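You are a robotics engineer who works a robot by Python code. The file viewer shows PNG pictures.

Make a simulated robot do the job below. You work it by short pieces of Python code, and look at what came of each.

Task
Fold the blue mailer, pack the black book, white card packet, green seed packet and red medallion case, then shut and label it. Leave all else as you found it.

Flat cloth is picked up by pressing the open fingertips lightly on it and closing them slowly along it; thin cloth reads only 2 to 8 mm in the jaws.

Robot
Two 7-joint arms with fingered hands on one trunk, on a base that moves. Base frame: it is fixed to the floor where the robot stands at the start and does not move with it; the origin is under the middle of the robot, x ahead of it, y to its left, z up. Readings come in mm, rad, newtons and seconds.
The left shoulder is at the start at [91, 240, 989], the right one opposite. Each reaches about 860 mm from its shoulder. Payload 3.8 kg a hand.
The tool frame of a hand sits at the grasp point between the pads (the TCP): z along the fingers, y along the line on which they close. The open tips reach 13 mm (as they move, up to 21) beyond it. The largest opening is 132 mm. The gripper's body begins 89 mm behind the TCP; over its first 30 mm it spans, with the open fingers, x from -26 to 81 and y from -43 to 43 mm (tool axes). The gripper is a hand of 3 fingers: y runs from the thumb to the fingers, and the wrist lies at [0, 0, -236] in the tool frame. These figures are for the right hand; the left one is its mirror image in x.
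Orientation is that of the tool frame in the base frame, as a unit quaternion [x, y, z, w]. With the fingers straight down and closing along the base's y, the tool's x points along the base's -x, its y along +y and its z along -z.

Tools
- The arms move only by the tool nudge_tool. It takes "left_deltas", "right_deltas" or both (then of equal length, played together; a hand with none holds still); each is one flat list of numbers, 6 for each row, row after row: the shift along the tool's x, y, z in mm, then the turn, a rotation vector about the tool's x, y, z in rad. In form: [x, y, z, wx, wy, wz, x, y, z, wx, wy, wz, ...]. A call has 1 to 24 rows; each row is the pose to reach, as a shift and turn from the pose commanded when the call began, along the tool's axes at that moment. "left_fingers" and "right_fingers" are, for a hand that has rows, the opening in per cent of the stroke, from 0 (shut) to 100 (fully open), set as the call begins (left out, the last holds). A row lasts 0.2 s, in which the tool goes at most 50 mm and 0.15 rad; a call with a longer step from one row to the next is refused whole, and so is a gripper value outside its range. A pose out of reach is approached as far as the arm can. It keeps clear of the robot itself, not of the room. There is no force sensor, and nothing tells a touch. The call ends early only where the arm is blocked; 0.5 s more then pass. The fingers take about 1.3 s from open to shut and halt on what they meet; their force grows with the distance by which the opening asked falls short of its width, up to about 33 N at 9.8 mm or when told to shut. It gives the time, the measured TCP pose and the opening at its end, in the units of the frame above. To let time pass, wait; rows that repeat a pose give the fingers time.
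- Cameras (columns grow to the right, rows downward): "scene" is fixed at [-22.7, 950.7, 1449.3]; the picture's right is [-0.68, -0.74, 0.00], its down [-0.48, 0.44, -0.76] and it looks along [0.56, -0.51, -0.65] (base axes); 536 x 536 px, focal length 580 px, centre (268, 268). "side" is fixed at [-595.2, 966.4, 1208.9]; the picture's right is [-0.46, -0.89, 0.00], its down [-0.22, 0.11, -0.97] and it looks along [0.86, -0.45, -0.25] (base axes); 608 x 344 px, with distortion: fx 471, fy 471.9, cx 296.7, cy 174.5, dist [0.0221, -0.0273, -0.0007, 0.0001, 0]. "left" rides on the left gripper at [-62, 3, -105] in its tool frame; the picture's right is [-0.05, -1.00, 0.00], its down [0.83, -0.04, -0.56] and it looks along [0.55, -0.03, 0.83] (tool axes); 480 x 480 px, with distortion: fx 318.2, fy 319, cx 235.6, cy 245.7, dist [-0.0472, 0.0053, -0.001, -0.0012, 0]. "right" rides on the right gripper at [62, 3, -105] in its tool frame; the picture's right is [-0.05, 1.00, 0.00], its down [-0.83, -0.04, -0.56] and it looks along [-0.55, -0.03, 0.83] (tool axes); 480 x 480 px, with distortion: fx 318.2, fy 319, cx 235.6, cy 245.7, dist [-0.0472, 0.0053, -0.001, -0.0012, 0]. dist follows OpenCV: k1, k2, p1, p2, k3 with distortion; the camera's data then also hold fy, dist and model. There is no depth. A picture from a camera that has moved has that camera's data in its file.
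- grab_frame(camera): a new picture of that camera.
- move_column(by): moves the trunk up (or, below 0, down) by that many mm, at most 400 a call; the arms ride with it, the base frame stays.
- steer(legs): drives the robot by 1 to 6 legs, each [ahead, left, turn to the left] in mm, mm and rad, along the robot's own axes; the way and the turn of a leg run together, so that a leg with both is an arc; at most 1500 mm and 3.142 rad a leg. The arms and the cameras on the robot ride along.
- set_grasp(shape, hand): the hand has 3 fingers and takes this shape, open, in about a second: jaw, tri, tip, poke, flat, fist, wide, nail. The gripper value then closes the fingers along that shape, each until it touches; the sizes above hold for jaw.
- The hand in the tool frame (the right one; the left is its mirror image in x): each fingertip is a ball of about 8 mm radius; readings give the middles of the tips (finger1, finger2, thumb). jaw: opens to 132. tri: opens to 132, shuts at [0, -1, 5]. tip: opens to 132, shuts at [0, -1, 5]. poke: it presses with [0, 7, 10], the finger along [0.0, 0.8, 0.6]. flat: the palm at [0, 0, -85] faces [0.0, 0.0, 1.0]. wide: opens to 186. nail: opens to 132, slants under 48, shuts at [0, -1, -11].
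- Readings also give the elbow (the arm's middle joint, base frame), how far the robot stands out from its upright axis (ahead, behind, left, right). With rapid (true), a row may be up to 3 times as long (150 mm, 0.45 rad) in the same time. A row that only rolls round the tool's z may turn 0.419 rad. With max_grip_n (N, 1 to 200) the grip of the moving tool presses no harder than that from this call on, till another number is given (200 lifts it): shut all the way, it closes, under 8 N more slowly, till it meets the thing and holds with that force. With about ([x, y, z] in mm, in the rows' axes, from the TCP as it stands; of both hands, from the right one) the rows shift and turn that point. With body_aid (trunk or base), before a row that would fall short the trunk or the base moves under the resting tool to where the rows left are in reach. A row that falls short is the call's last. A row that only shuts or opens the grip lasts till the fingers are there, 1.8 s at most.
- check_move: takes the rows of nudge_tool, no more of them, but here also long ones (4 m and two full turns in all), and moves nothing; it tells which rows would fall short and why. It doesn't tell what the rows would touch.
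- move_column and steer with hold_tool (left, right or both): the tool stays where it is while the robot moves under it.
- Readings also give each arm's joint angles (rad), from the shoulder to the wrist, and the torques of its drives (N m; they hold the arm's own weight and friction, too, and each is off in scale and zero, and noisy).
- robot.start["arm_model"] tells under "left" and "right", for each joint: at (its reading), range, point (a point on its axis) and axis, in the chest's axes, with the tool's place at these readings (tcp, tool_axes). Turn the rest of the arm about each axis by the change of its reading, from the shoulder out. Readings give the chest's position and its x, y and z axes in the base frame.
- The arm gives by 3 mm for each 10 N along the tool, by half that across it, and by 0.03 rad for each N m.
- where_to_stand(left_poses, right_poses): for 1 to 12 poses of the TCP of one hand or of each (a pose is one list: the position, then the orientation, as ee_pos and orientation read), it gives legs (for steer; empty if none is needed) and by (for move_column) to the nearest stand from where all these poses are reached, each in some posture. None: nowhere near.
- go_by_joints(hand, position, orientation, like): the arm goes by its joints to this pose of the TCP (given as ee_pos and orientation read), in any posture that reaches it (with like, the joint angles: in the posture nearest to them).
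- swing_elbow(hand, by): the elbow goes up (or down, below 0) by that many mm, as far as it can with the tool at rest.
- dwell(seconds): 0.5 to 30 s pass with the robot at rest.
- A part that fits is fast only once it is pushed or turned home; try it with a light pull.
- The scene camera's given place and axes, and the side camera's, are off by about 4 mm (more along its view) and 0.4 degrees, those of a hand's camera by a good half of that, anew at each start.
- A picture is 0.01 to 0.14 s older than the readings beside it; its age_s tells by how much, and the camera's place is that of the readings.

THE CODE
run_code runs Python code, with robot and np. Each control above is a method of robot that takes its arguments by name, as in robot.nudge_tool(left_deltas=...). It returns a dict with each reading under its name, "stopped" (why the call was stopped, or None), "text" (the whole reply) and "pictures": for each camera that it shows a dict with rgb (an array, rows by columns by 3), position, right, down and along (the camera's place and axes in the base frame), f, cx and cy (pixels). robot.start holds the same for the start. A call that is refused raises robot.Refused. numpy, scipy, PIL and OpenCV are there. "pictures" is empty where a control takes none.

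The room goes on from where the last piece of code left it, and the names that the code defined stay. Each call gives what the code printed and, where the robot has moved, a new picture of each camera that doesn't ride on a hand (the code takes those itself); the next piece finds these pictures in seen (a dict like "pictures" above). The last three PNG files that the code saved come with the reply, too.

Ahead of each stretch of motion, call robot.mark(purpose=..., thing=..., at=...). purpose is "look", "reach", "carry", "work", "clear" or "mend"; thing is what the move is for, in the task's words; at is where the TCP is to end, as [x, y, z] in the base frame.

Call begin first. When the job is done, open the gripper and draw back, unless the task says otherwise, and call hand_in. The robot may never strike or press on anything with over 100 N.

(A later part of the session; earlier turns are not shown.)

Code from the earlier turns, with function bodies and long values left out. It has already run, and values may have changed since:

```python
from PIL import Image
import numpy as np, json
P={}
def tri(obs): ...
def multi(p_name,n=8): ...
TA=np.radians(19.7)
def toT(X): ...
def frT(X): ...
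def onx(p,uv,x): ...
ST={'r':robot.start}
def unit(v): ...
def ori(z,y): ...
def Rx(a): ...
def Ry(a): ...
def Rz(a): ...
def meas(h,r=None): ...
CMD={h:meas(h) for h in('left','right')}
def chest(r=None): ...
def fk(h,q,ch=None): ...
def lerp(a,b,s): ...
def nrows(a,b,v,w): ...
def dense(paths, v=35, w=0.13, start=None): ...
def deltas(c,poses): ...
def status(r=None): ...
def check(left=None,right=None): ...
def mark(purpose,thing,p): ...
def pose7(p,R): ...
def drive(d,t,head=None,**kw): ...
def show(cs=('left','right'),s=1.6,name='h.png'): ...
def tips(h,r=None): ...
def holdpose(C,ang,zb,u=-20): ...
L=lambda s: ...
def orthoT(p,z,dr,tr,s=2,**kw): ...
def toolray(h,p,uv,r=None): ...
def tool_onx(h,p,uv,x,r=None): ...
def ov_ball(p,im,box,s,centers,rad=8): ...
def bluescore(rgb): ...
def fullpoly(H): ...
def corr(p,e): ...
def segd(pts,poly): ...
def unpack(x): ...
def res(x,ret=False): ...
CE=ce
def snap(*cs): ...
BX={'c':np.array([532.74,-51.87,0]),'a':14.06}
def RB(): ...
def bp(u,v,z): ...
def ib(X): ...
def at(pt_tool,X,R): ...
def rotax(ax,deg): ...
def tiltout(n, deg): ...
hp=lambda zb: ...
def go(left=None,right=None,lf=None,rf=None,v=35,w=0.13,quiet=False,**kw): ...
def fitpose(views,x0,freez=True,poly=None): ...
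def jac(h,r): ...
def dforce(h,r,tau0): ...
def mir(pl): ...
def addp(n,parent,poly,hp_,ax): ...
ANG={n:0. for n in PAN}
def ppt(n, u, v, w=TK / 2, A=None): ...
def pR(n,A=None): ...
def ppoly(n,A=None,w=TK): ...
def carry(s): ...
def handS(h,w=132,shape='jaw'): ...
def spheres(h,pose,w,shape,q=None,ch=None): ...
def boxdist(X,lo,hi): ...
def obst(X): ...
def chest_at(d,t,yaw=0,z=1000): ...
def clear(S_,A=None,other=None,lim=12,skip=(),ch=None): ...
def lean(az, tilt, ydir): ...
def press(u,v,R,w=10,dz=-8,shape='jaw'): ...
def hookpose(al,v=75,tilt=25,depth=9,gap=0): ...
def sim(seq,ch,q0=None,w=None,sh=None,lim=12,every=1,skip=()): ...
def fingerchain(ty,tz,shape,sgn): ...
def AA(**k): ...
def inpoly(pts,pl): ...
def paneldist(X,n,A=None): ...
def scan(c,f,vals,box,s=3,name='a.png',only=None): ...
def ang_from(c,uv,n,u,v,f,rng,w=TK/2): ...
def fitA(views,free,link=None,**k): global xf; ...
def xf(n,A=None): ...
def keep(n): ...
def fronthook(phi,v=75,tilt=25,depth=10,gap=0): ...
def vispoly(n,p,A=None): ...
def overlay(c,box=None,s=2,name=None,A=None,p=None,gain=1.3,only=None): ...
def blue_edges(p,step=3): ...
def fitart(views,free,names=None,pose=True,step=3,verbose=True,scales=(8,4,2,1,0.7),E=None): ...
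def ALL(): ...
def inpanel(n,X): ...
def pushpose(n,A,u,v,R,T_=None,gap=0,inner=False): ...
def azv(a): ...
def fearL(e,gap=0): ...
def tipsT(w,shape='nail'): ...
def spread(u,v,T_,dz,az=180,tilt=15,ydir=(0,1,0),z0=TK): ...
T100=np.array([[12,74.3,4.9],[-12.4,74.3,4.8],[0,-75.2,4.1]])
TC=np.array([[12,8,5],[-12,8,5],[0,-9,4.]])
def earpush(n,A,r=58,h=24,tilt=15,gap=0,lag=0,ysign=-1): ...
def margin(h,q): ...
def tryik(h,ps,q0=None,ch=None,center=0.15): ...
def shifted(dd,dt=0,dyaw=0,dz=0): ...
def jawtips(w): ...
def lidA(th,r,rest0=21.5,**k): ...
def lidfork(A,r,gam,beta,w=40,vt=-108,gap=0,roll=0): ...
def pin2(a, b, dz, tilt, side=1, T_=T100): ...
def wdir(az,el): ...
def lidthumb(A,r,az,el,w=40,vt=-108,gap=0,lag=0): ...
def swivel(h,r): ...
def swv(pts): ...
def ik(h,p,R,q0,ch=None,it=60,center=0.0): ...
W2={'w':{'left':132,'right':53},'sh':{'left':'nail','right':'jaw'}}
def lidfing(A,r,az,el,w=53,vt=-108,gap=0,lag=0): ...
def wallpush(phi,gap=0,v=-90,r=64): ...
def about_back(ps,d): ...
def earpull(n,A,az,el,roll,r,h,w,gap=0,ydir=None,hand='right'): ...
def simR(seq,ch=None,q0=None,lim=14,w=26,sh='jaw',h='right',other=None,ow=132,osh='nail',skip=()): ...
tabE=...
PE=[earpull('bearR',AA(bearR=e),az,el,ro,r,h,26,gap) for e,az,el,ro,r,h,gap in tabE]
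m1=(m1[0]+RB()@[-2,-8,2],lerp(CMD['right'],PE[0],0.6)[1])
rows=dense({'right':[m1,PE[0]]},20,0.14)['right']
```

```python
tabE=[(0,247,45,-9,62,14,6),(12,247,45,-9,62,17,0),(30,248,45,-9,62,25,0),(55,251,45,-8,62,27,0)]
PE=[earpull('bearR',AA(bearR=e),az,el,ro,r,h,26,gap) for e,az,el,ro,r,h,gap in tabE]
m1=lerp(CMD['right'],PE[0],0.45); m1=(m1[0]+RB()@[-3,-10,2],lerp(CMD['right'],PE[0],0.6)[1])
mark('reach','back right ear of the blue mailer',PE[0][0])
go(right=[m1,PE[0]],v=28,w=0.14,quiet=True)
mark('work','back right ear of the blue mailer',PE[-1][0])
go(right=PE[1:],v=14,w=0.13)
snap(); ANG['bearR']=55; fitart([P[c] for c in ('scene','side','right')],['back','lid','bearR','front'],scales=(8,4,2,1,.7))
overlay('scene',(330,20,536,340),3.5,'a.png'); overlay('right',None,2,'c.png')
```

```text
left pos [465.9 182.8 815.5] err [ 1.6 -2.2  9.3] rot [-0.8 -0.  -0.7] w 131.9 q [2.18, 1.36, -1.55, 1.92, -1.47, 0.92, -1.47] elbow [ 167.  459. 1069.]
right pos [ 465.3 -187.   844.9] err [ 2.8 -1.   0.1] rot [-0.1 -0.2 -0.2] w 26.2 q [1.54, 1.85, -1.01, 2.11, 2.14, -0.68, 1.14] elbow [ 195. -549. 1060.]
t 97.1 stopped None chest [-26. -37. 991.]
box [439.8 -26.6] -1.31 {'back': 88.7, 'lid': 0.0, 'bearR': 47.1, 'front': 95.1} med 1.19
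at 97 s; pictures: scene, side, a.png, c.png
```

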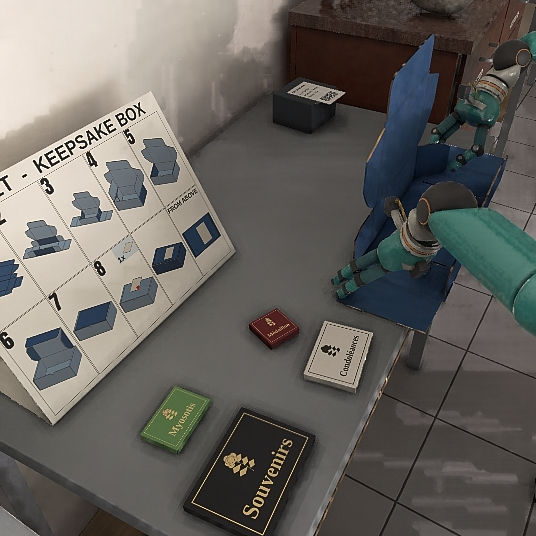

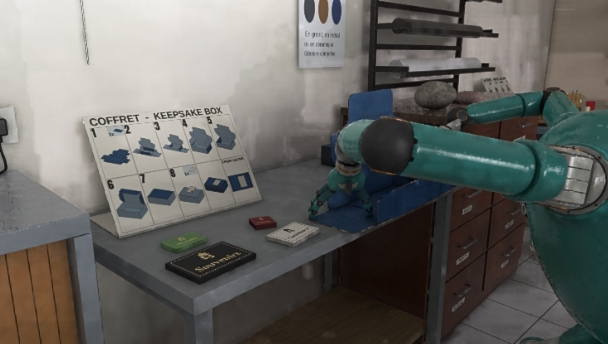

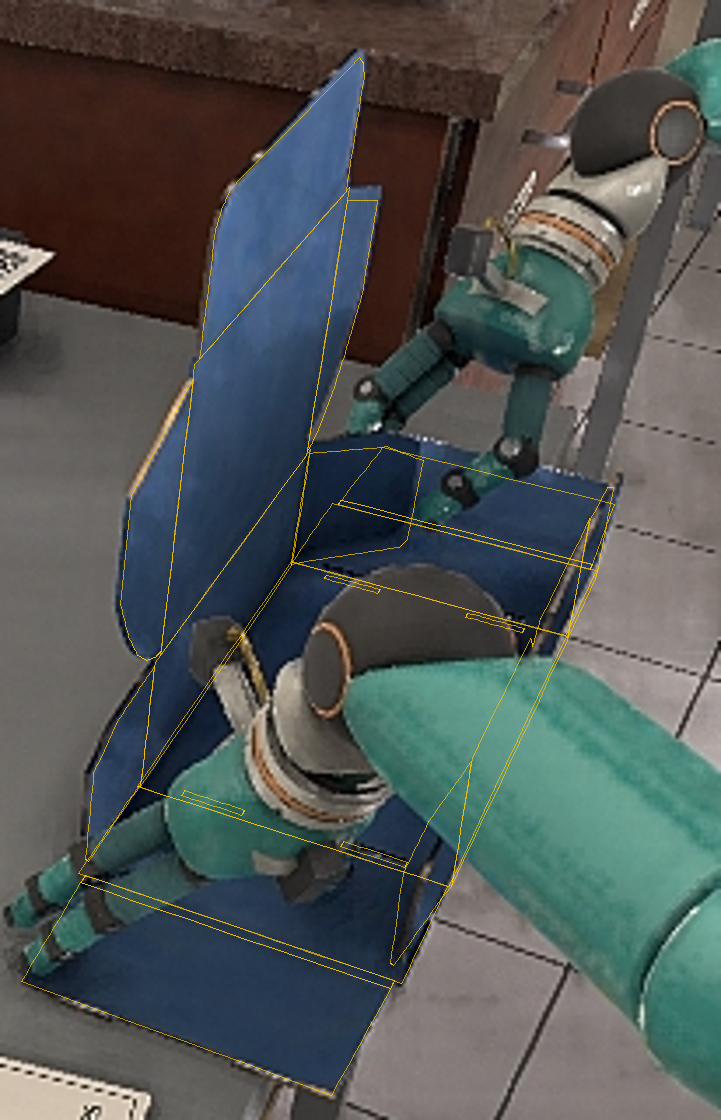

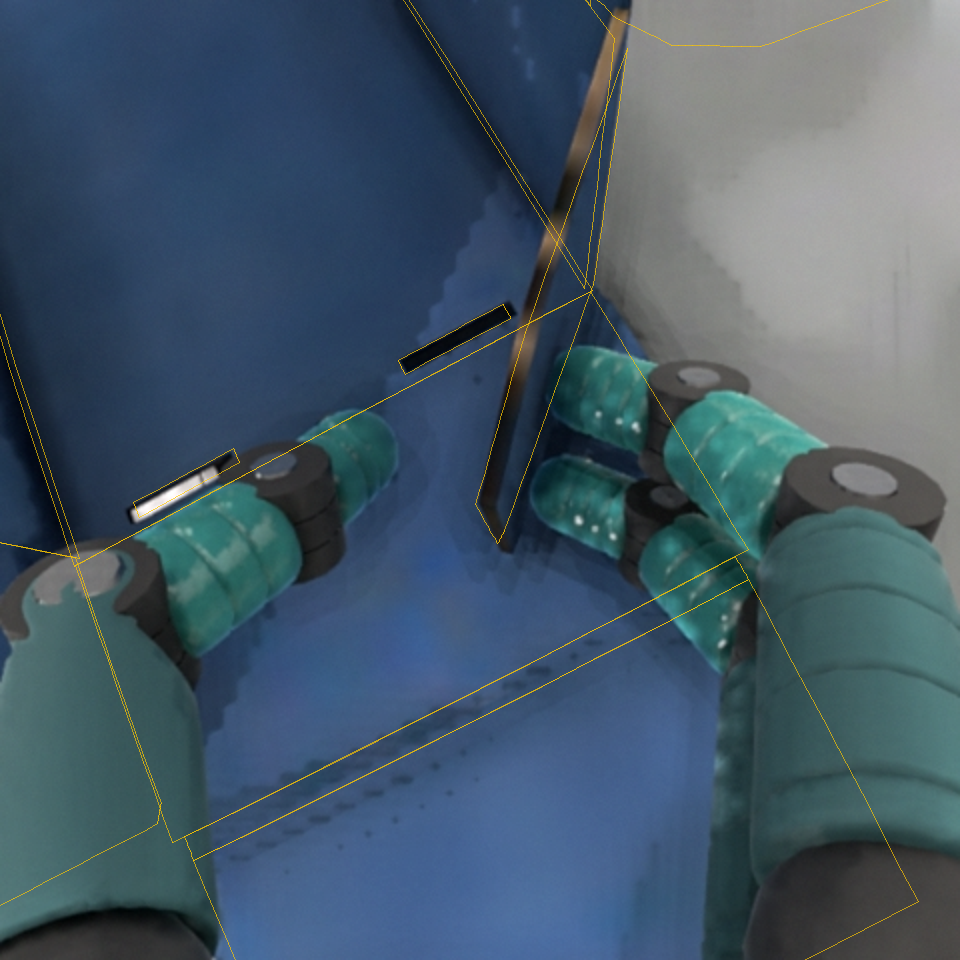

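```python
BX['c']=np.array([439.6,-27.4,0]); BX['a']=-1.2; ANG.update(back=86,lid=1.5,front=92.5)
tabE=[(80,255,45,-6,62,22,0),(105,258,45,-2,62,20,0),(130,258,45,0,62,19,0)]
PE=[earpull('bearR',AA(bearR=e,back=b),az,el,ro,r,h,26,gap) for (e,az,el,ro,r,h,gap),b in zip(tabE,(86,85,83))]
q=simR([(p_,AA(bearR=t[0])) for p_,t in zip(PE,tabE)],lim=20)
mark('work','back right ear of the blue mailer',PE[-1][0])
go(right=PE,v=16,w=0.13)
snap(); ANG['bearR']=128; fitart([P[c] for c in ('scene','side','right')],['back','lid','bearR','front'],scales=(8,4,2,1,.7))
overlay('scene',(330,20,536,340),3.5,'a.png'); overlay('right',None,2,'c.png'); print(inpanel('bearR',tips('right')))
```

```text
0 ok m0.40 j4 q7 1.2 elb [ 199. -555.  995.] cab 99 ['f2-bearR 0', 't0-fearR 17', 'f2-sideR 16', 'f2-table 19']
1 ok m0.37 j4 q7 1.2 elb [ 213. -547.  994.] cab 118 ['f2-base 17', 't0-front 14', 'f2-bearR -0', 't0-fearR 6', 'f2-sideR 16', 'f2-table 19']
2 ok m0.36 j4 q7 1.2 elb [ 239. -531.  995.] cab 123 ['f2-base 17', 't0-front 10', 'f2-bearR -1', 't0-fearR 12', 'f2-table 19']
left pos [467.  182.6 815.6] err [ 2.7 -2.4  9.4] rot [-0.8 -0.  -0.7] w 131.8 q [2.18, 1.36, -1.55, 1.92, -1.47, 0.92, -1.47] elbow [ 165.  457. 1065.]
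right pos [ 438.5 -116.4  837.5] err [-0.1 -0.  -2. ] rot [-0.1 -0.1 -0.3] w 25.7 q [1.63, 1.68, -1.04, 2.17, 1.94, -0.7, 1.19] elbow [ 236. -531. 1036.]
t 99.3 stopped None chest [-27. -37. 992.]
box [440.2 -26.5] -1.21 {'back': 83.2, 'lid': 1.1, 'bearR': 132.5, 'front': 94.3} med 1.1
[[ 114.3 -191.5  -12.7]
 [  97.7 -180.5  -24.9]
 [ 100.  -222.5  -40.6]]
at 99 s; pictures: scene, side, a.png, c.png
```

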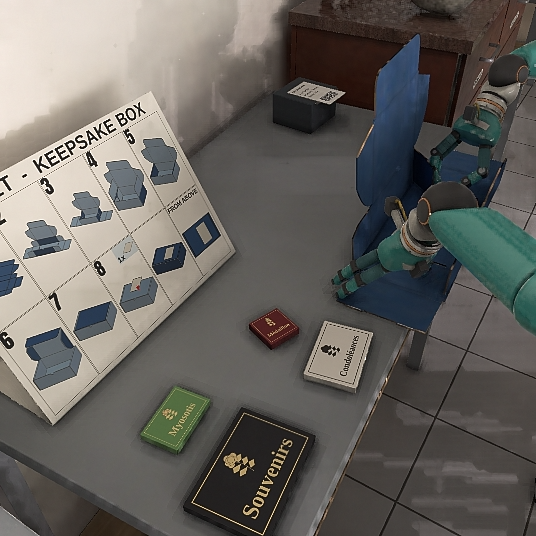

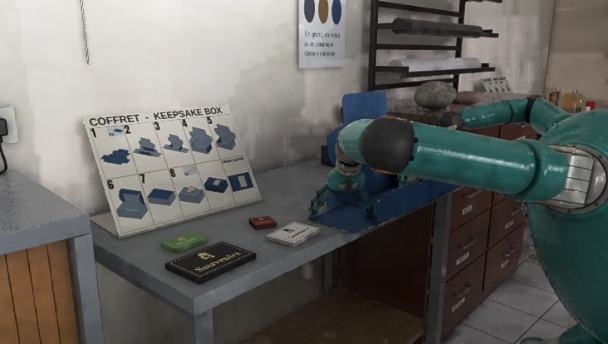

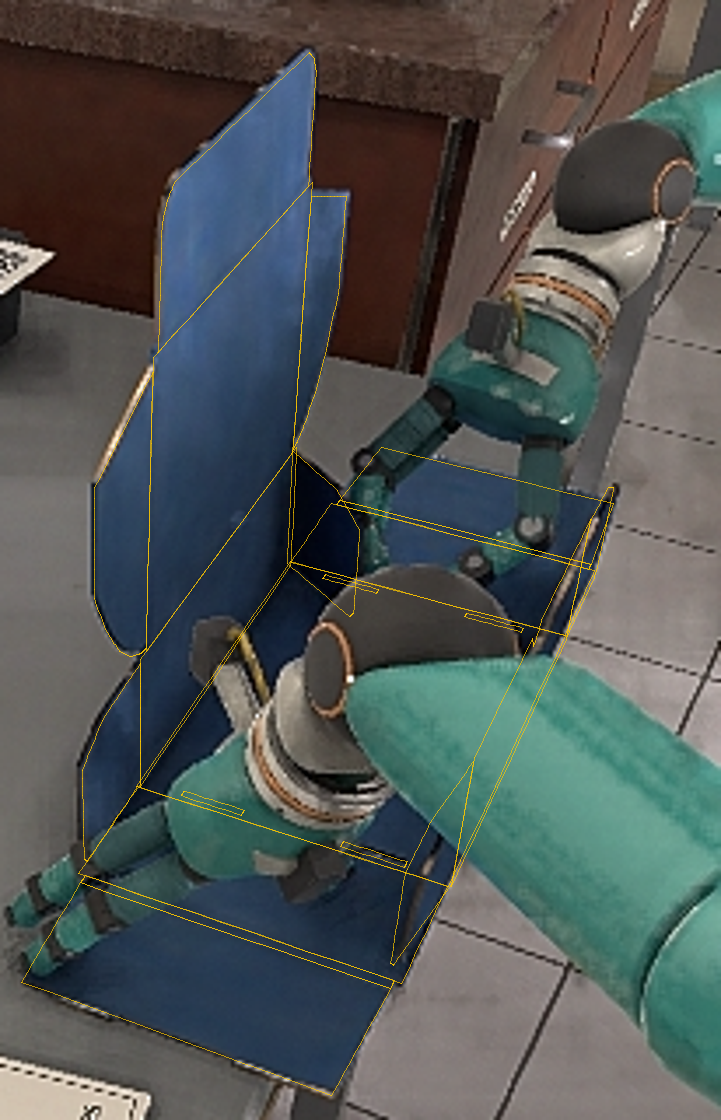

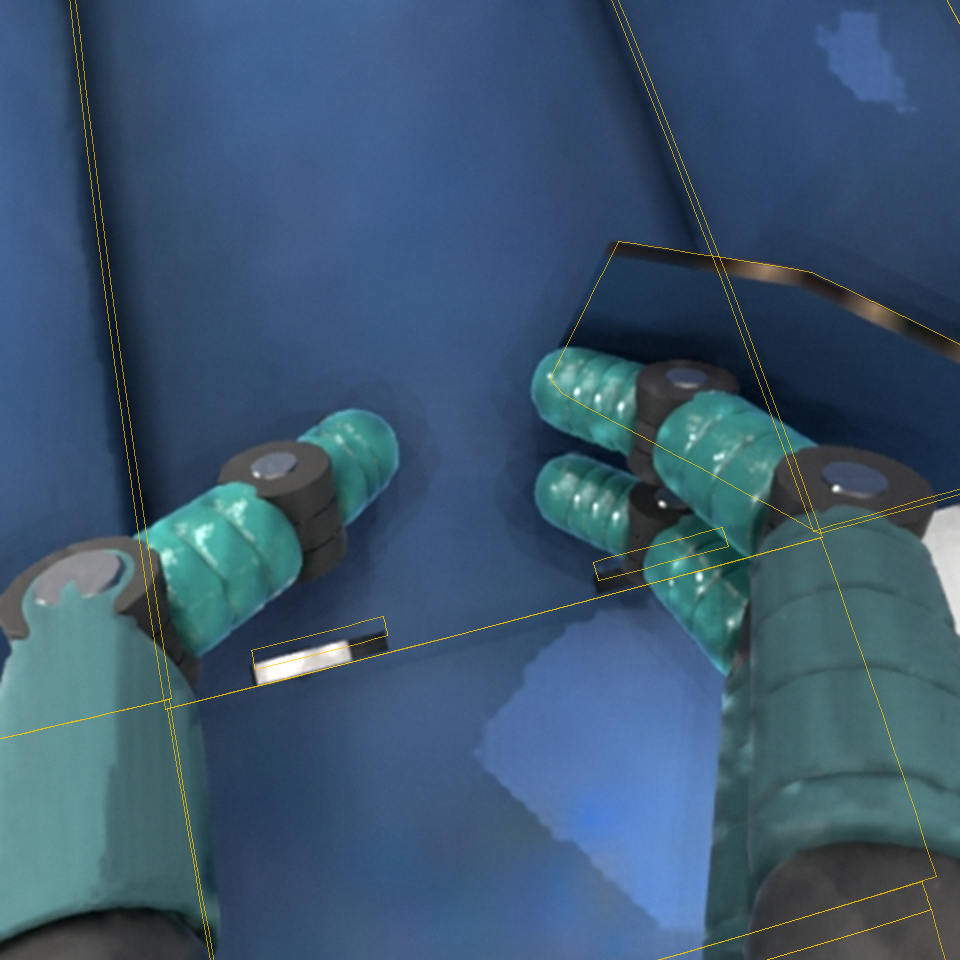

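```python
keep('bearR131'); BX['c']=np.array([439.8,-27.6,0]); BX['a']=-1.2; ANG.update(back=86,lid=1.5,front=92.5,bearR=86)
def chest_for(d,t,yaw):
    x,y,hd=ST['r']['robot x, y, heading']; b=toT([x,y,0]); return shifted(d-b[0],t-b[1],yaw-np.degrees(hd-TA))
def sidepush(sv,A,tilt,w,r=57,u=-52,gap=0,az=180):
    n='inner'+('L' if sv>0 else 'R'); R=lean(az,tilt,[0,-sv,0])
    return pushpose(n,A,u,sv*(206+r),R,jawtips(w)[:2],gap)
def SA(sv,a,b,**k):
    s='L' if sv>0 else 'R'; return AA(**{'side'+s:a,'spine'+s:b/2,'inner'+s:b/2},**k)
Lpin=pin2((-28,8),(-4,156),0,30)
print(ib(T100@Lpin[1].T+Lpin[0]).round())
E0=dict(front=87,fearR=87)
tabS=[(0,0,55,-92,12),(0,0,55,-54,12),(25,0,52,-52,6),(50,0,42,-45,2),(72,0,28,-32,0),(90,0,16,-15,0),(90,45,8,-5,0),(90,90,5,0,0),(90,135,5,0,0)]
seqS=[(sidepush(-1,SA(-1,a,b,**E0),tl,60,u=u,gap=g),SA(-1,a,b,**E0),60) for a,b,tl,u,g in tabS]
def earv(n,A,yaz,tilt,az,r,h,gap=0):
    sv=1 if n[-1]=='L' else -1; su=-1 if n[0]=='f' else 1
    return pushpose(n,A,su*(80+h),sv*(120.5+r),lean(az,tilt,azv(yaz)),TC,gap)
tabF=[(0,90,8,180,16,8),(25,105,8,195,22,0),(55,125,8,220,32,0),(90,150,10,255,44,0),(130,170,12,280,50,0)]
seqF=[(earv('fearR',AA(front=87,fearR=e),ya,tl,az,58,h,g),AA(front=87,fearR=e),0) for e,ya,tl,az,h,g in tabF]
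print(azv(30))
for d,t,yaw in((-140,-28,0),(-165,-28,0)):
    ch=chest_for(d,t,yaw); print('---',d,t,yaw,ch[0].round())
    q=simR(seqF,ch,other=Lpin,lim=12); q=simR(seqS,ch,q0=q,other=Lpin,lim=12)
    simR([(Lpin,AA(**E0),132)],ch,h='left',sh='nail',other=seqS[-2][0],ow=60,osh='jaw',lim=25)
```

```text
[[ -9. 157.  10.]
 [ 12. 153.  23.]
 [-23.   7.  10.]]
[0.8660254 0.5       0.       ]
--- -140 -28 0 [-84. -31. 992.]
0 ok m0.33 j4 q7 -0.2 elb [ 193. -492. 1028.] cab 222 ['f1-fearR 8']
1 ok m0.43 j6 q7 -0.6 elb [ 196. -488. 1031.] cab 204 ['f0-fearR -5', 't2-sideR 12']
2 ok m0.46 j6 q7 -1.1 elb [ 207. -474. 1037.] cab 187 ['f1-fearR -8']
3 ok m0.48 j6 q7 -1.6 elb [ 226. -450. 1043.] cab 174 ['f1-fearR -6']
4 ok m0.47 j6 q7 -1.9 elb [ 244. -419. 1045.] cab 176 ['t1-bearR 9', 'f1-fearR -6']
0 E66/0.15 m0.02 j4 q7 -0.3 elb [ -13. -586.  908.] cab 169 []
1 E13/0.03 m0.02 j4 q7 -0.2 elb [  25. -582.  921.] cab 136 ['f1-innerR -5', 'f2-table 11']
2 E21/0.05 m0.02 j4 q7 -0.3 elb [  45. -581.  968.] cab 138 ['f1-innerR -10']
3 ok m0.08 j4 q7 -0.3 elb [ 101. -555. 1038.] cab 157 ['f2-innerR -10']
4 ok m0.36 j4 q7 -0.3 elb [ 164. -506. 1077.] cab 183 ['f1-innerR -10']
5 ok m0.31 j6 q7 -0.5 elb [ 217. -442. 1096.] cab 194 ['f1-innerR -8']
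6 ok m0.26 j6 q7 -0.5 elb [ 248. -390. 1092.] cab 207 ['f2-innerR -0']
7 ok m0.28 j6 q7 -0.5 elb [ 262. -367. 1070.] cab 193 ['t2-spineR 12', 'f2-innerR 0']
8 ok m0.35 j6 q7 -0.5 elb [ 262. -380. 1046.] cab 184 ['t2-bearR 11', 'f2-innerR 0']
0 ok m0.47 j4 q7 -0.2 elb [ 237.  347. 1093.] cab 427 ['t2-base -1', 'palm-front 8', 'f0-fearL 13', 'f2-sideL -0', 't2-table 2']
--- -165 -28 0 [-109.  -31.  992.]
0 ok m0.40 j6 q7 -0.3 elb [ 175. -485. 1027.] cab 232 ['f1-fearR 8']
1 ok m0.43 j6 q7 -0.7 elb [ 179. -479. 1031.] cab 213 ['f0-fearR -5', 't2-sideR 12']
2 ok m0.46 j6 q7 -1.1 elb [ 191. -463. 1037.] cab 195 ['f1-fearR -8']
3 ok m0.48 j6 q7 -1.6 elb [ 209. -437. 1043.] cab 184 ['f1-fearR -6']
4 ok m0.46 j6 q7 -2.0 elb [ 227. -405. 1045.] cab 190 ['t1-bearR 9', 'f1-fearR -6']
0 E31/0.07 m0.02 j4 q7 -0.3 elb [ -13. -582.  910.] cab 169 []
1 ok m0.06 j4 q7 -0.2 elb [  21. -578.  935.] cab 136 ['f1-innerR -5', 'f2-table 11']
2 ok m0.05 j4 q7 -0.3 elb [  36. -576.  982.] cab 138 ['f1-innerR -10']
3 ok m0.16 j4 q7 -0.3 elb [  88. -549. 1038.] cab 157 ['f2-innerR -10']
4 ok m0.44 j6 q7 -0.4 elb [ 148. -499. 1076.] cab 183 ['f1-innerR -10']
5 ok m0.33 j6 q7 -0.5 elb [ 200. -431. 1095.] cab 194 ['f1-innerR -8']
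6 ok m0.26 j6 q7 -0.6 elb [ 229. -375. 1091.] cab 225 ['f2-innerR -0']
7 ok m0.29 j6 q7 -0.6 elb [ 242. -352. 1070.] cab 216 ['t2-spineR 12', 'f2-innerR 0']
8 ok m0.35 j6 q7 -0.6 elb [ 243. -366. 1046.] cab 202 ['t2-bearR 11', 'f2-innerR 0']
0 ok m0.56 j4 q7 -0.3 elb [ 216.  342. 1090.] cab 427 ['t2-base -1', 'palm-front 8', 'f0-fearL 13', 'f2-sideL -0', 't2-table 2']
at 99 s; pictures: none, as the robot has not moved
```

```python
def touch(ps,n,A,w=0,sh='jaw',h='right',gap=0,inner=False,parts=('f','t')):
    X,r,nm=handS(h,w,sh); k=np.array([a[0] in parts and a[1:].isdigit() for a in nm]); X=X[k];r=r[k]
    no=pR(n,A)[:,2]*(1 if inner else -1); p=ps[0]+no*45
    for i in range(200):
        d=(paneldist(X@ps[1].T+p,n,A)-r).min()-gap
        if d<0.1: break
        p=p-no*max(d*0.9,0.1)
    return (p,ps[1])
def ride(ps,b0,b1):
    R=Rz(b1[2]-b0[2]); return (R@(ps[0]-[b0[0],b0[1],0])+[b1[0],b1[1],0],R@ps[1])
def basenow():
    x,y,hd=ST['r']['robot x, y, heading']; b=toT([x,y,0]); return (b[0],b[1],np.degrees(hd-TA))
B0=basenow(); B1=(-150,-28,0); ch=chest_for(*B1)
Lpin=pin2((4,8),(4,158),0,15)
E0=dict(front=90,fearR=87)
tabF=[(0,100,16,185,11,7),(10,104,16,190,14,0),(30,118,15,205,24,0),(55,130,13,225,38,0),(90,136,12,250,50,0),(130,140,12,260,52,0)]
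seqF=[]
for e,ya,tl,az,h,g in tabF:
    A=AA(front=91,fearR=e); ps=touch(earv('fearR',A,ya,tl,az,60,h,g),'fearR',A,gap=g); seqF.append((ps,A,0)); print(e,inpanel('base',TC@ps[1].T+ps[0]).tolist())
q=simR(seqF,ch,other=Lpin,lim=12)
tabS=[(0,0,46,-95,None),(0,0,46,-56,None),(25,0,46,-54,0),(50,0,38,-48,0),(72,0,26,-35,0),(90,0,15,-15,0),(90,45,8,-5,0),(90,90,5,0,0),(90,135,5,0,0)]
seqS=[]
for i,(a,b,tl,u,g) in enumerate(tabS):
    A=SA(-1,a,b,**E0); ps=sidepush(-1,A,tl,60,u=u,gap=[-6,28][i] if g is None else 0)
    if g is not None: ps=touch(ps,'innerR',A,60)
    seqS.append((ps,A,60)); print(a,b,inpanel('base',jawtips(60)@ps[1].T+ps[0]).tolist())
q=simR(seqS,ch,q0=q,other=Lpin,lim=12)
```

```text
0 [[-118.9, -184.5, 5.9], [-96.2, -180.5, 12.5], [-105.0, -199.3, 10.5]]
10 [[-101.0, -186.8, 8.6], [-78.6, -181.2, 15.2], [-86.1, -200.6, 13.2]]
30 [[-78.3, -188.1, 18.6], [-57.8, -177.2, 24.8], [-60.3, -197.8, 22.9]]
55 [[-53.9, -178.2, 33.1], [-36.0, -163.1, 38.4], [-34.1, -183.8, 36.4]]
90 [[-35.5, -153.0, 45.6], [-19.1, -136.0, 50.1], [-15.0, -156.3, 47.4]]
130 [[-35.2, -115.6, 47.8], [-20.1, -97.5, 52.2], [-14.5, -117.4, 49.2]]
0 ok m0.25 j4 q7 -0.4 elb [ 171. -504. 1021.] cab 242 ['f2-fearR 7', 'f2-sideR 11']
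1 ok m0.32 j4 q7 -0.5 elb [ 171. -504. 1021.] cab 228 ['f2-fearR 0', 't2-sideR 4', 't2-spineR 6', 't2-innerR 7']
2 ok m0.44 j4 q7 -0.9 elb [ 172. -503. 1027.] cab 210 ['f2-fearR 0', 'f2-sideR 8', 't2-spineR 12']
3 ok m0.55 j6 q7 -1.2 elb [ 188. -485. 1036.] cab 190 ['f1-fearR 0']
4 ok m0.52 j6 q7 -1.4 elb [ 212. -455. 1043.] cab 177 ['f1-fearR 0']
5 ok m0.51 j6 q7 -1.4 elb [ 230. -426. 1044.] cab 183 ['t1-bearR 7', 'f1-fearR 0']
0 0 [[-111.7, -263.0, -19.6], [-95.0, -263.0, -2.3], [-103.9, -340.0, -10.4]]
0 0 [[-72.7, -263.0, -53.6], [-56.0, -263.0, -36.3], [-64.9, -340.0, -44.4]]
25 0 [[-70.7, -266.4, 7.8], [-54.0, -266.4, 25.1], [-62.9, -343.4, 17.0]]
50 0 [[-66.9, -252.9, 60.4], [-48.0, -252.9, 75.2], [-57.9, -329.9, 68.4]]
72 0 [[-56.6, -201.4, 112.8], [-35.0, -201.4, 123.3], [-46.1, -278.4, 118.8]]
90 0 [[-38.2, -143.9, 135.5], [-15.0, -143.9, 141.7], [-26.8, -220.9, 139.4]]
90 45 [[-5.0, -86.8, 131.5], [18.8, -86.8, 134.8], [6.8, -163.8, 134.0]]
90 90 [[-0.0, -61.3, 92.4], [23.9, -61.3, 94.5], [11.9, -138.3, 94.2]]
90 135 [[-0.0, -38.1, 79.2], [23.9, -38.1, 81.3], [11.9, -115.1, 81.1]]
0 E38/0.09 m0.02 j4 q7 -0.3 elb [  12. -586.  954.] cab 173 []
1 ok m0.07 j4 q7 -0.3 elb [  40. -578.  943.] cab 139 ['f1-innerR 2']
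2 ok m0.06 j4 q7 -0.3 elb [  38. -580.  981.] cab 135 ['f1-innerR 0']
3 ok m0.16 j4 q7 -0.4 elb [  70. -566. 1027.] cab 139 ['f0-innerR 0']
4 ok m0.40 j4 q7 -0.4 elb [ 139. -519. 1074.] cab 165 ['f1-innerR 0']
5 ok m0.32 j6 q7 -0.5 elb [ 198. -455. 1093.] cab 193 ['f1-innerR 0']
6 ok m0.26 j6 q7 -0.5 elb [ 240. -384. 1092.] cab 215 ['f2-innerR 0']
7 ok m0.28 j6 q7 -0.5 elb [ 254. -361. 1070.] cab 202 ['t2-spineR 12', 'f2-innerR 0']
8 ok m0.30 j6 q7 -0.5 elb [ 261. -344. 1063.] cab 201 ['t2-bearR 9', 't2-sideR -1', 't2-spineR -6', 't2-innerR -8']
at 99 s; pictures: none, as the robot has not moved
```

```python
B1=(-185,-28,0); ch=chest_for(*B1)
q=simR([seqS[0],seqS[1],seqS[2]],ch,q0=q,other=Lpin,lim=12)
ret=[earpull('bearR',AA(bearR=e),az,45,0,62,h,26,g) for e,az,h,g in((106,258,21,0),(84,256,26,4))]
Rup=(ret[-1][0]+RB()@[-8,-22,72],lerp(ret[-1],seqF[0][0],0.25)[1])
print('right after ride',ib(ride(Rup,B0,B1)[0]).round(),'start of ear',ib(seqF[0][0][0]).round())
L0=meas('left'); Lup1=(L0[0]+[0,0,25],L0[1]); Lup=(L0[0]+RB()@[-8,-18,92],lerp(L0,Lpin,0.5)[1])
print('left after ride',ib(ride(Lup,B0,B1)[0]).round(),ib(Lpin[0]).round())
for s in (0,.33,.66,1):
    Bs=tuple(np.array(B0)+(np.array(B1)-B0)*s); c_=chest_for(*Bs)
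    SL=spheres('left',ride(Lup,B0,Bs),132,'nail'); SR=spheres('right',ride(Rup,B0,Bs),26,'jaw')
    print(s,clear(SL,AA(),SR,25),clear(SR,AA(),None,25))
rows=dense({'left':[CMD['left'],CMD['left'],Lup1,Lup],'right':ret+[lerp(ret[-1],Rup,0.3),Rup]},25,0.14)
for l_,r_ in zip(rows['left'],rows['right']): print(clear(spheres('left',l_,132,'nail'),AA(),None,10,skip=('table','sideL','innerL')),clear(spheres('right',r_,26,'jaw'),AA(),None,10))
```

```text
0 ok m0.04 j4 q7 -0.3 elb [   4. -580.  964.] cab 173 []
1 ok m0.18 j4 q7 -0.3 elb [  28. -570.  946.] cab 139 ['f1-innerR 2']
2 ok m0.16 j4 q7 -0.4 elb [  27. -572.  983.] cab 135 ['f1-innerR 0']
right after ride [-137. -239.  115.] start of ear [-108. -191.   14.]
left after ride [-59. 114. 108.] [ 9. 83. 16.]
0 [] []
0.33 [] []
0.66 ['t2-front 19'] []
1 ['t2-front 23'] []
[] ['t0-front 8', 'f1-bearR -11', 't0-fearR 8']
[] ['f2-bearR -10', 't0-fearR 5']
[] ['f2-bearR -8', 't0-fearR 9']
[] ['f2-bearR 6']
[] ['f2-bearR 8']
[] ['f2-bearR 9']
[] []
[] []
[] []
at 99 s; pictures: none, as the robot has not moved
```

```python
mark('clear','back right ear of the blue mailer',Rup[0])
go(right=ret,v=20,quiet=True)
Lup=(L0[0]+RB()@[2,-18,92],Lup[1])
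go(left=[Lup1,Lup],right=[lerp(ret[-1],Rup,0.3),Rup],rf=0,v=32,w=0.14,quiet=True)
snap('scene','side','right'); ANG['bearR']=86; fitart([P[c] for c in ('scene','side','right')],['back','lid','bearR','front'],scales=(8,4,2,1,.7)); overlay('right',None,2,'c.png')
mark('reach','front right ear of the blue mailer',ride(Rup,B0,B1)[0])
r=drive(B1[0],B1[1])
snap(); fitart(ALL(),['back','lid','bearR','front','fearL'],scales=(8,4,2,1,.7))
overlay('scene',(330,20,536,340),3.5,'a.png'); 
im=Image.new('RGB',(1440,720)); im.paste(overlay('left',None,1.5),(0,0)); im.paste(overlay('right',None,1.5),(720,0)); im.save('b.png')
```

```text
box [441.  -30.2] -0.22 {'back': 82.3, 'lid': 0.8, 'bearR': 93.2, 'front': 89.7} med 0.55
robot at [-185.1  -30.2    0. ] -0.28 [641.0, 291.0, 485.0, 606.0]
left pos [394.3  82.3 906.5] err [0. 0. 0.] rot [0. 0. 0.] w 132.2 q [2.43, 1.24, -1.53, 1.84, -1.41, 1.25, -1.0] elbow [ 164.  382. 1116.]
right pos [ 296.6 -267.8  911.6] err [0. 0. 0.] rot [0. 0. 0.] w 0.2 q [1.71, 1.79, -0.85, 2.01, 2.19, -1.2, 0.59] elbow [  19. -568. 1062.]
t 104.9 stopped None chest [-127.  -30.  990.]
box [441.5 -29.8] -0.02 {'back': 81.5, 'lid': 2.0, 'bearR': 91.6, 'front': 88.7, 'fearL': 2.6} med 0.46
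at 106 s; pictures: scene, side, c.png, a.png, b.png
```

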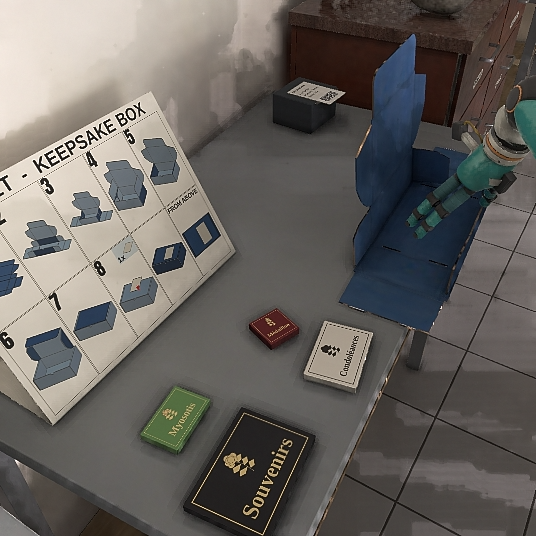

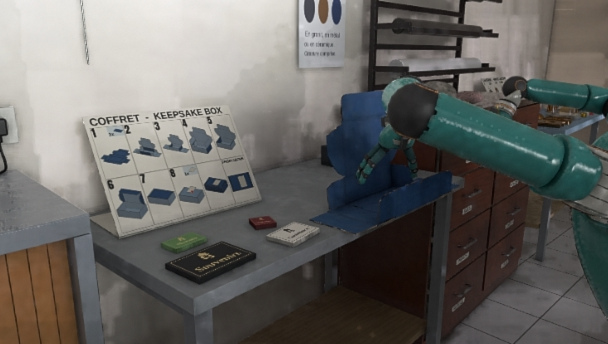

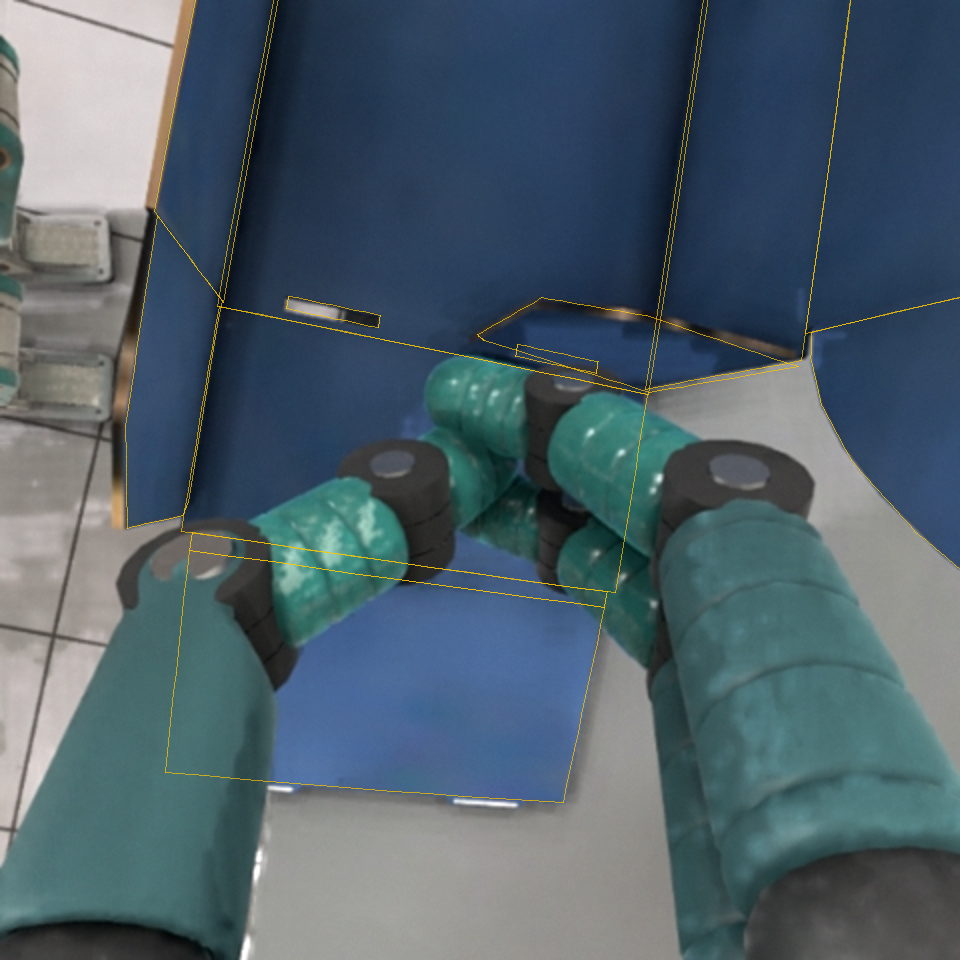

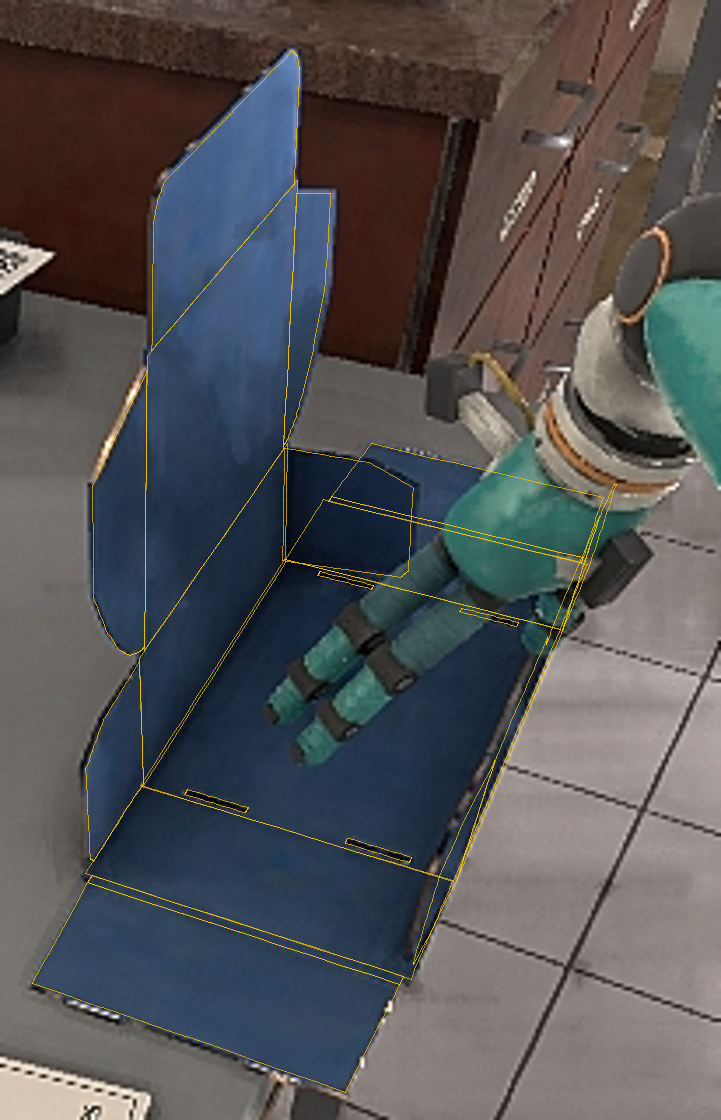

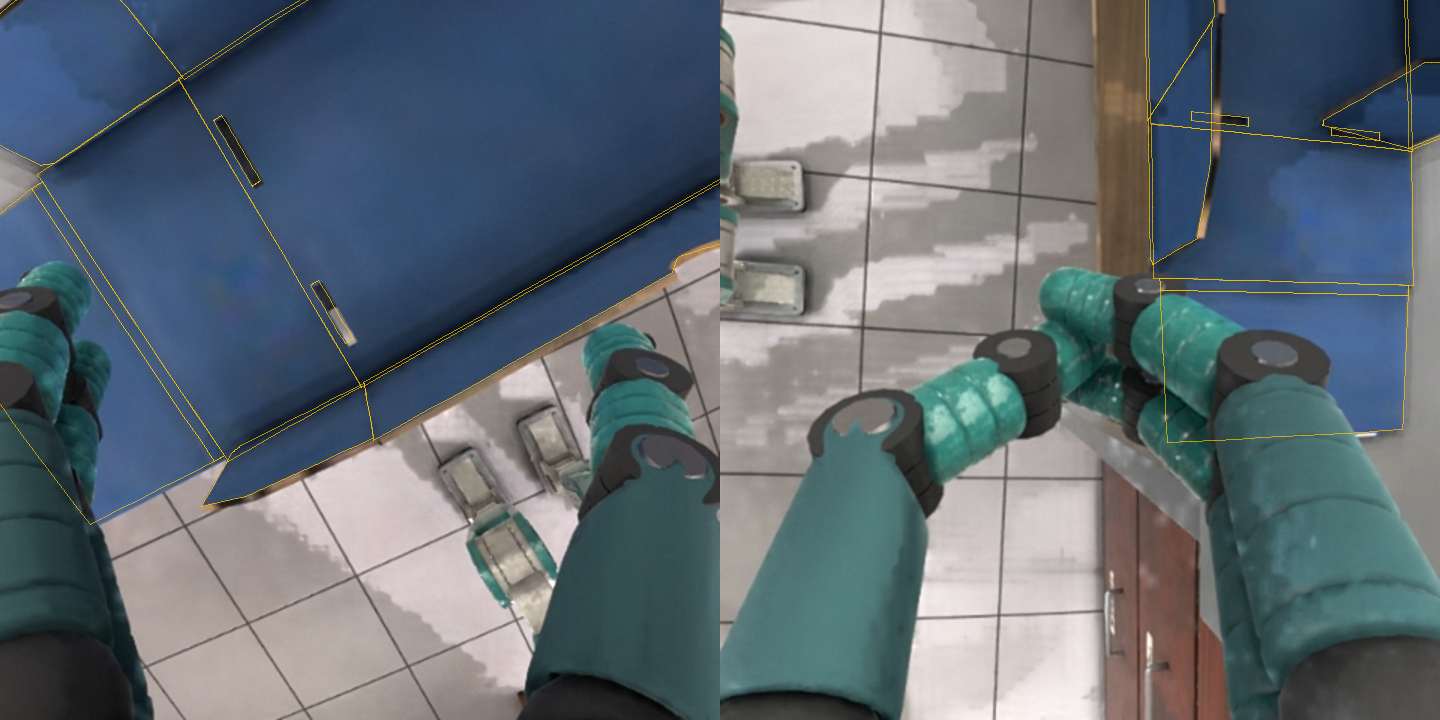

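```python
keep('preFR'); ANG.update(front=89,back=82,lid=1.5,bearR=92,fearL=3)
Lpin=pin2((4,8),(4,158),-11,15); Lh=(Lpin[0]+[0,0,32],Lpin[1])
tabF=[(0,100,16,185,11,8),(10,104,16,190,14,0),(30,118,15,205,24,0),(55,130,13,225,38,0),(90,136,12,250,50,0),(130,140,12,260,52,0)]
seqF=[]
for (e,ya,tl,az,h,g),fr in zip(tabF,(89,90,90,90,89,84)):
    A=AA(front=fr,fearR=e); ps=touch(earv('fearR',A,ya,tl,az,60,h,g),'fearR',A,gap=g); seqF.append((ps,A,0))
mR=lerp(CMD['right'],seqF[0][0],0.75); mR=(mR[0]+[-10,0,0],mR[1])
mL=lerp(CMD['left'],Lh,0.55); mL=(mL[0]+[0,0,18],mL[1])
rows=dense({'left':[mL,Lh,Lpin],'right':[lerp(CMD['right'],mR,0.55),mR,seqF[0][0]]},35,0.15)
q=sim([(l_,r_,AA()) for l_,r_ in zip(rows['left'],rows['right'])],chest(),lim=15,w={'left':132,'right':0},sh=W2['sh'])
```

```text
0 l ok j1 0.42 q4 1.80 elb [ 163.  369. 1138.] ['t2-front 12']
0 r ok j4 0.52 q4 2.00 elb [  34. -561. 1053.] []
1 l ok j1 0.43 q4 1.77 elb [ 170.  360. 1135.] ['t2-front 13']
1 r ok j4 0.52 q4 1.99 elb [  46. -556. 1052.] []
2 l ok j1 0.45 q4 1.74 elb [ 177.  351. 1133.] []
2 r ok j4 0.52 q4 2.00 elb [  59. -551. 1051.] []
3 l ok j1 0.46 q4 1.70 elb [ 184.  342. 1129.] []
3 r ok j4 0.51 q4 2.00 elb [  70. -545. 1049.] []
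4 l ok j1 0.48 q4 1.66 elb [ 190.  332. 1126.] []
4 r ok j4 0.50 q4 2.01 elb [  81. -539. 1047.] []
5 l ok j1 0.50 q4 1.63 elb [ 196.  324. 1120.] []
5 r ok j4 0.49 q4 2.02 elb [  89. -535. 1046.] []
6 l ok j1 0.52 q4 1.60 elb [ 202.  316. 1114.] []
6 r ok j4 0.48 q4 2.03 elb [  97. -530. 1044.] []
7 l ok j1 0.54 q4 1.56 elb [ 208.  308. 1108.] []
7 r ok j4 0.46 q4 2.05 elb [ 105. -525. 1041.] []
8 l ok j1 0.56 q4 1.52 elb [ 213.  300. 1102.] []
8 r ok j4 0.45 q4 2.07 elb [ 112. -520. 1038.] []
9 l ok j1 0.58 q4 1.48 elb [ 218.  291. 1095.] []
9 r ok j4 0.43 q4 2.09 elb [ 119. -516. 1035.] []
10 l ok j1 0.60 q4 1.49 elb [ 220.  291. 1090.] ['t2-base 9', 'f2-sideL 10', 't2-table 12']
10 r ok j4 0.42 q4 2.10 elb [ 128. -509. 1030.] []
11 l ok j1 0.62 q4 1.50 elb [ 221.  291. 1084.] ['t2-base -1', 'f2-sideL -0', 't2-table 1']
11 r ok j4 0.41 q4 2.11 elb [ 136. -503. 1025.] ['f2-fearR 13']
12 l ok j1 0.64 q4 1.50 elb [ 222.  292. 1079.] ['t2-base -8', 'f2-sideL -8', 'f2-table -8']
12 r ok j4 0.39 q4 2.12 elb [ 143. -497. 1019.] ['f2-fearR 8', 'f2-sideR 12']
at 106 s; pictures: none, as the robot has not moved
```

```python
mark('reach','front right ear of the blue mailer',seqF[0][0][0])
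go(left=[mL,Lh,Lpin],right=[lerp(CMD['right'],mR,0.55),mR,seqF[0][0]],v=[40,40,16],w=0.15,quiet=True)
mark('work','front right ear of the blue mailer',seqF[2][0][0])
go(right=[s[0] for s in seqF[1:3]],v=12)
snap(); ANG['fearR']=30; fitart(ALL(),['back','lid','fearR','front'],scales=(8,4,2,1,.7))
overlay('scene',(330,20,536,340),3.5,'a.png'); overlay('side',(330,110,500,260),6,'b.png'); overlay('right',None,2,'c.png')
```

```text
left pos [452.3  53.5 815.7] err [ 2.1 -0.1 10.4] rot [-0.5 -0.7  0.1] w 131.9 q [2.33, 0.89, -1.65, 1.5, -1.53, 1.29, -0.46] elbow [ 224.  290. 1084.]
right pos [ 377.  -217.5  827.7] err [1.5 2.5 0.7] rot [ 0.1 -0.4  0.2] w 0.2 q [1.84, 1.27, -1.0, 1.9, 1.5, -1.5, -1.0] elbow [ 152. -487. 1012.]
t 111.2 stopped None chest [-129.  -31.  997.]
box [441.9 -29.3] 0.03 {'back': 82.4, 'lid': 0.9, 'fearR': 39.9, 'front': 93.1} med 0.62
at 112 s; pictures: scene, side, a.png, b.png, c.png
```

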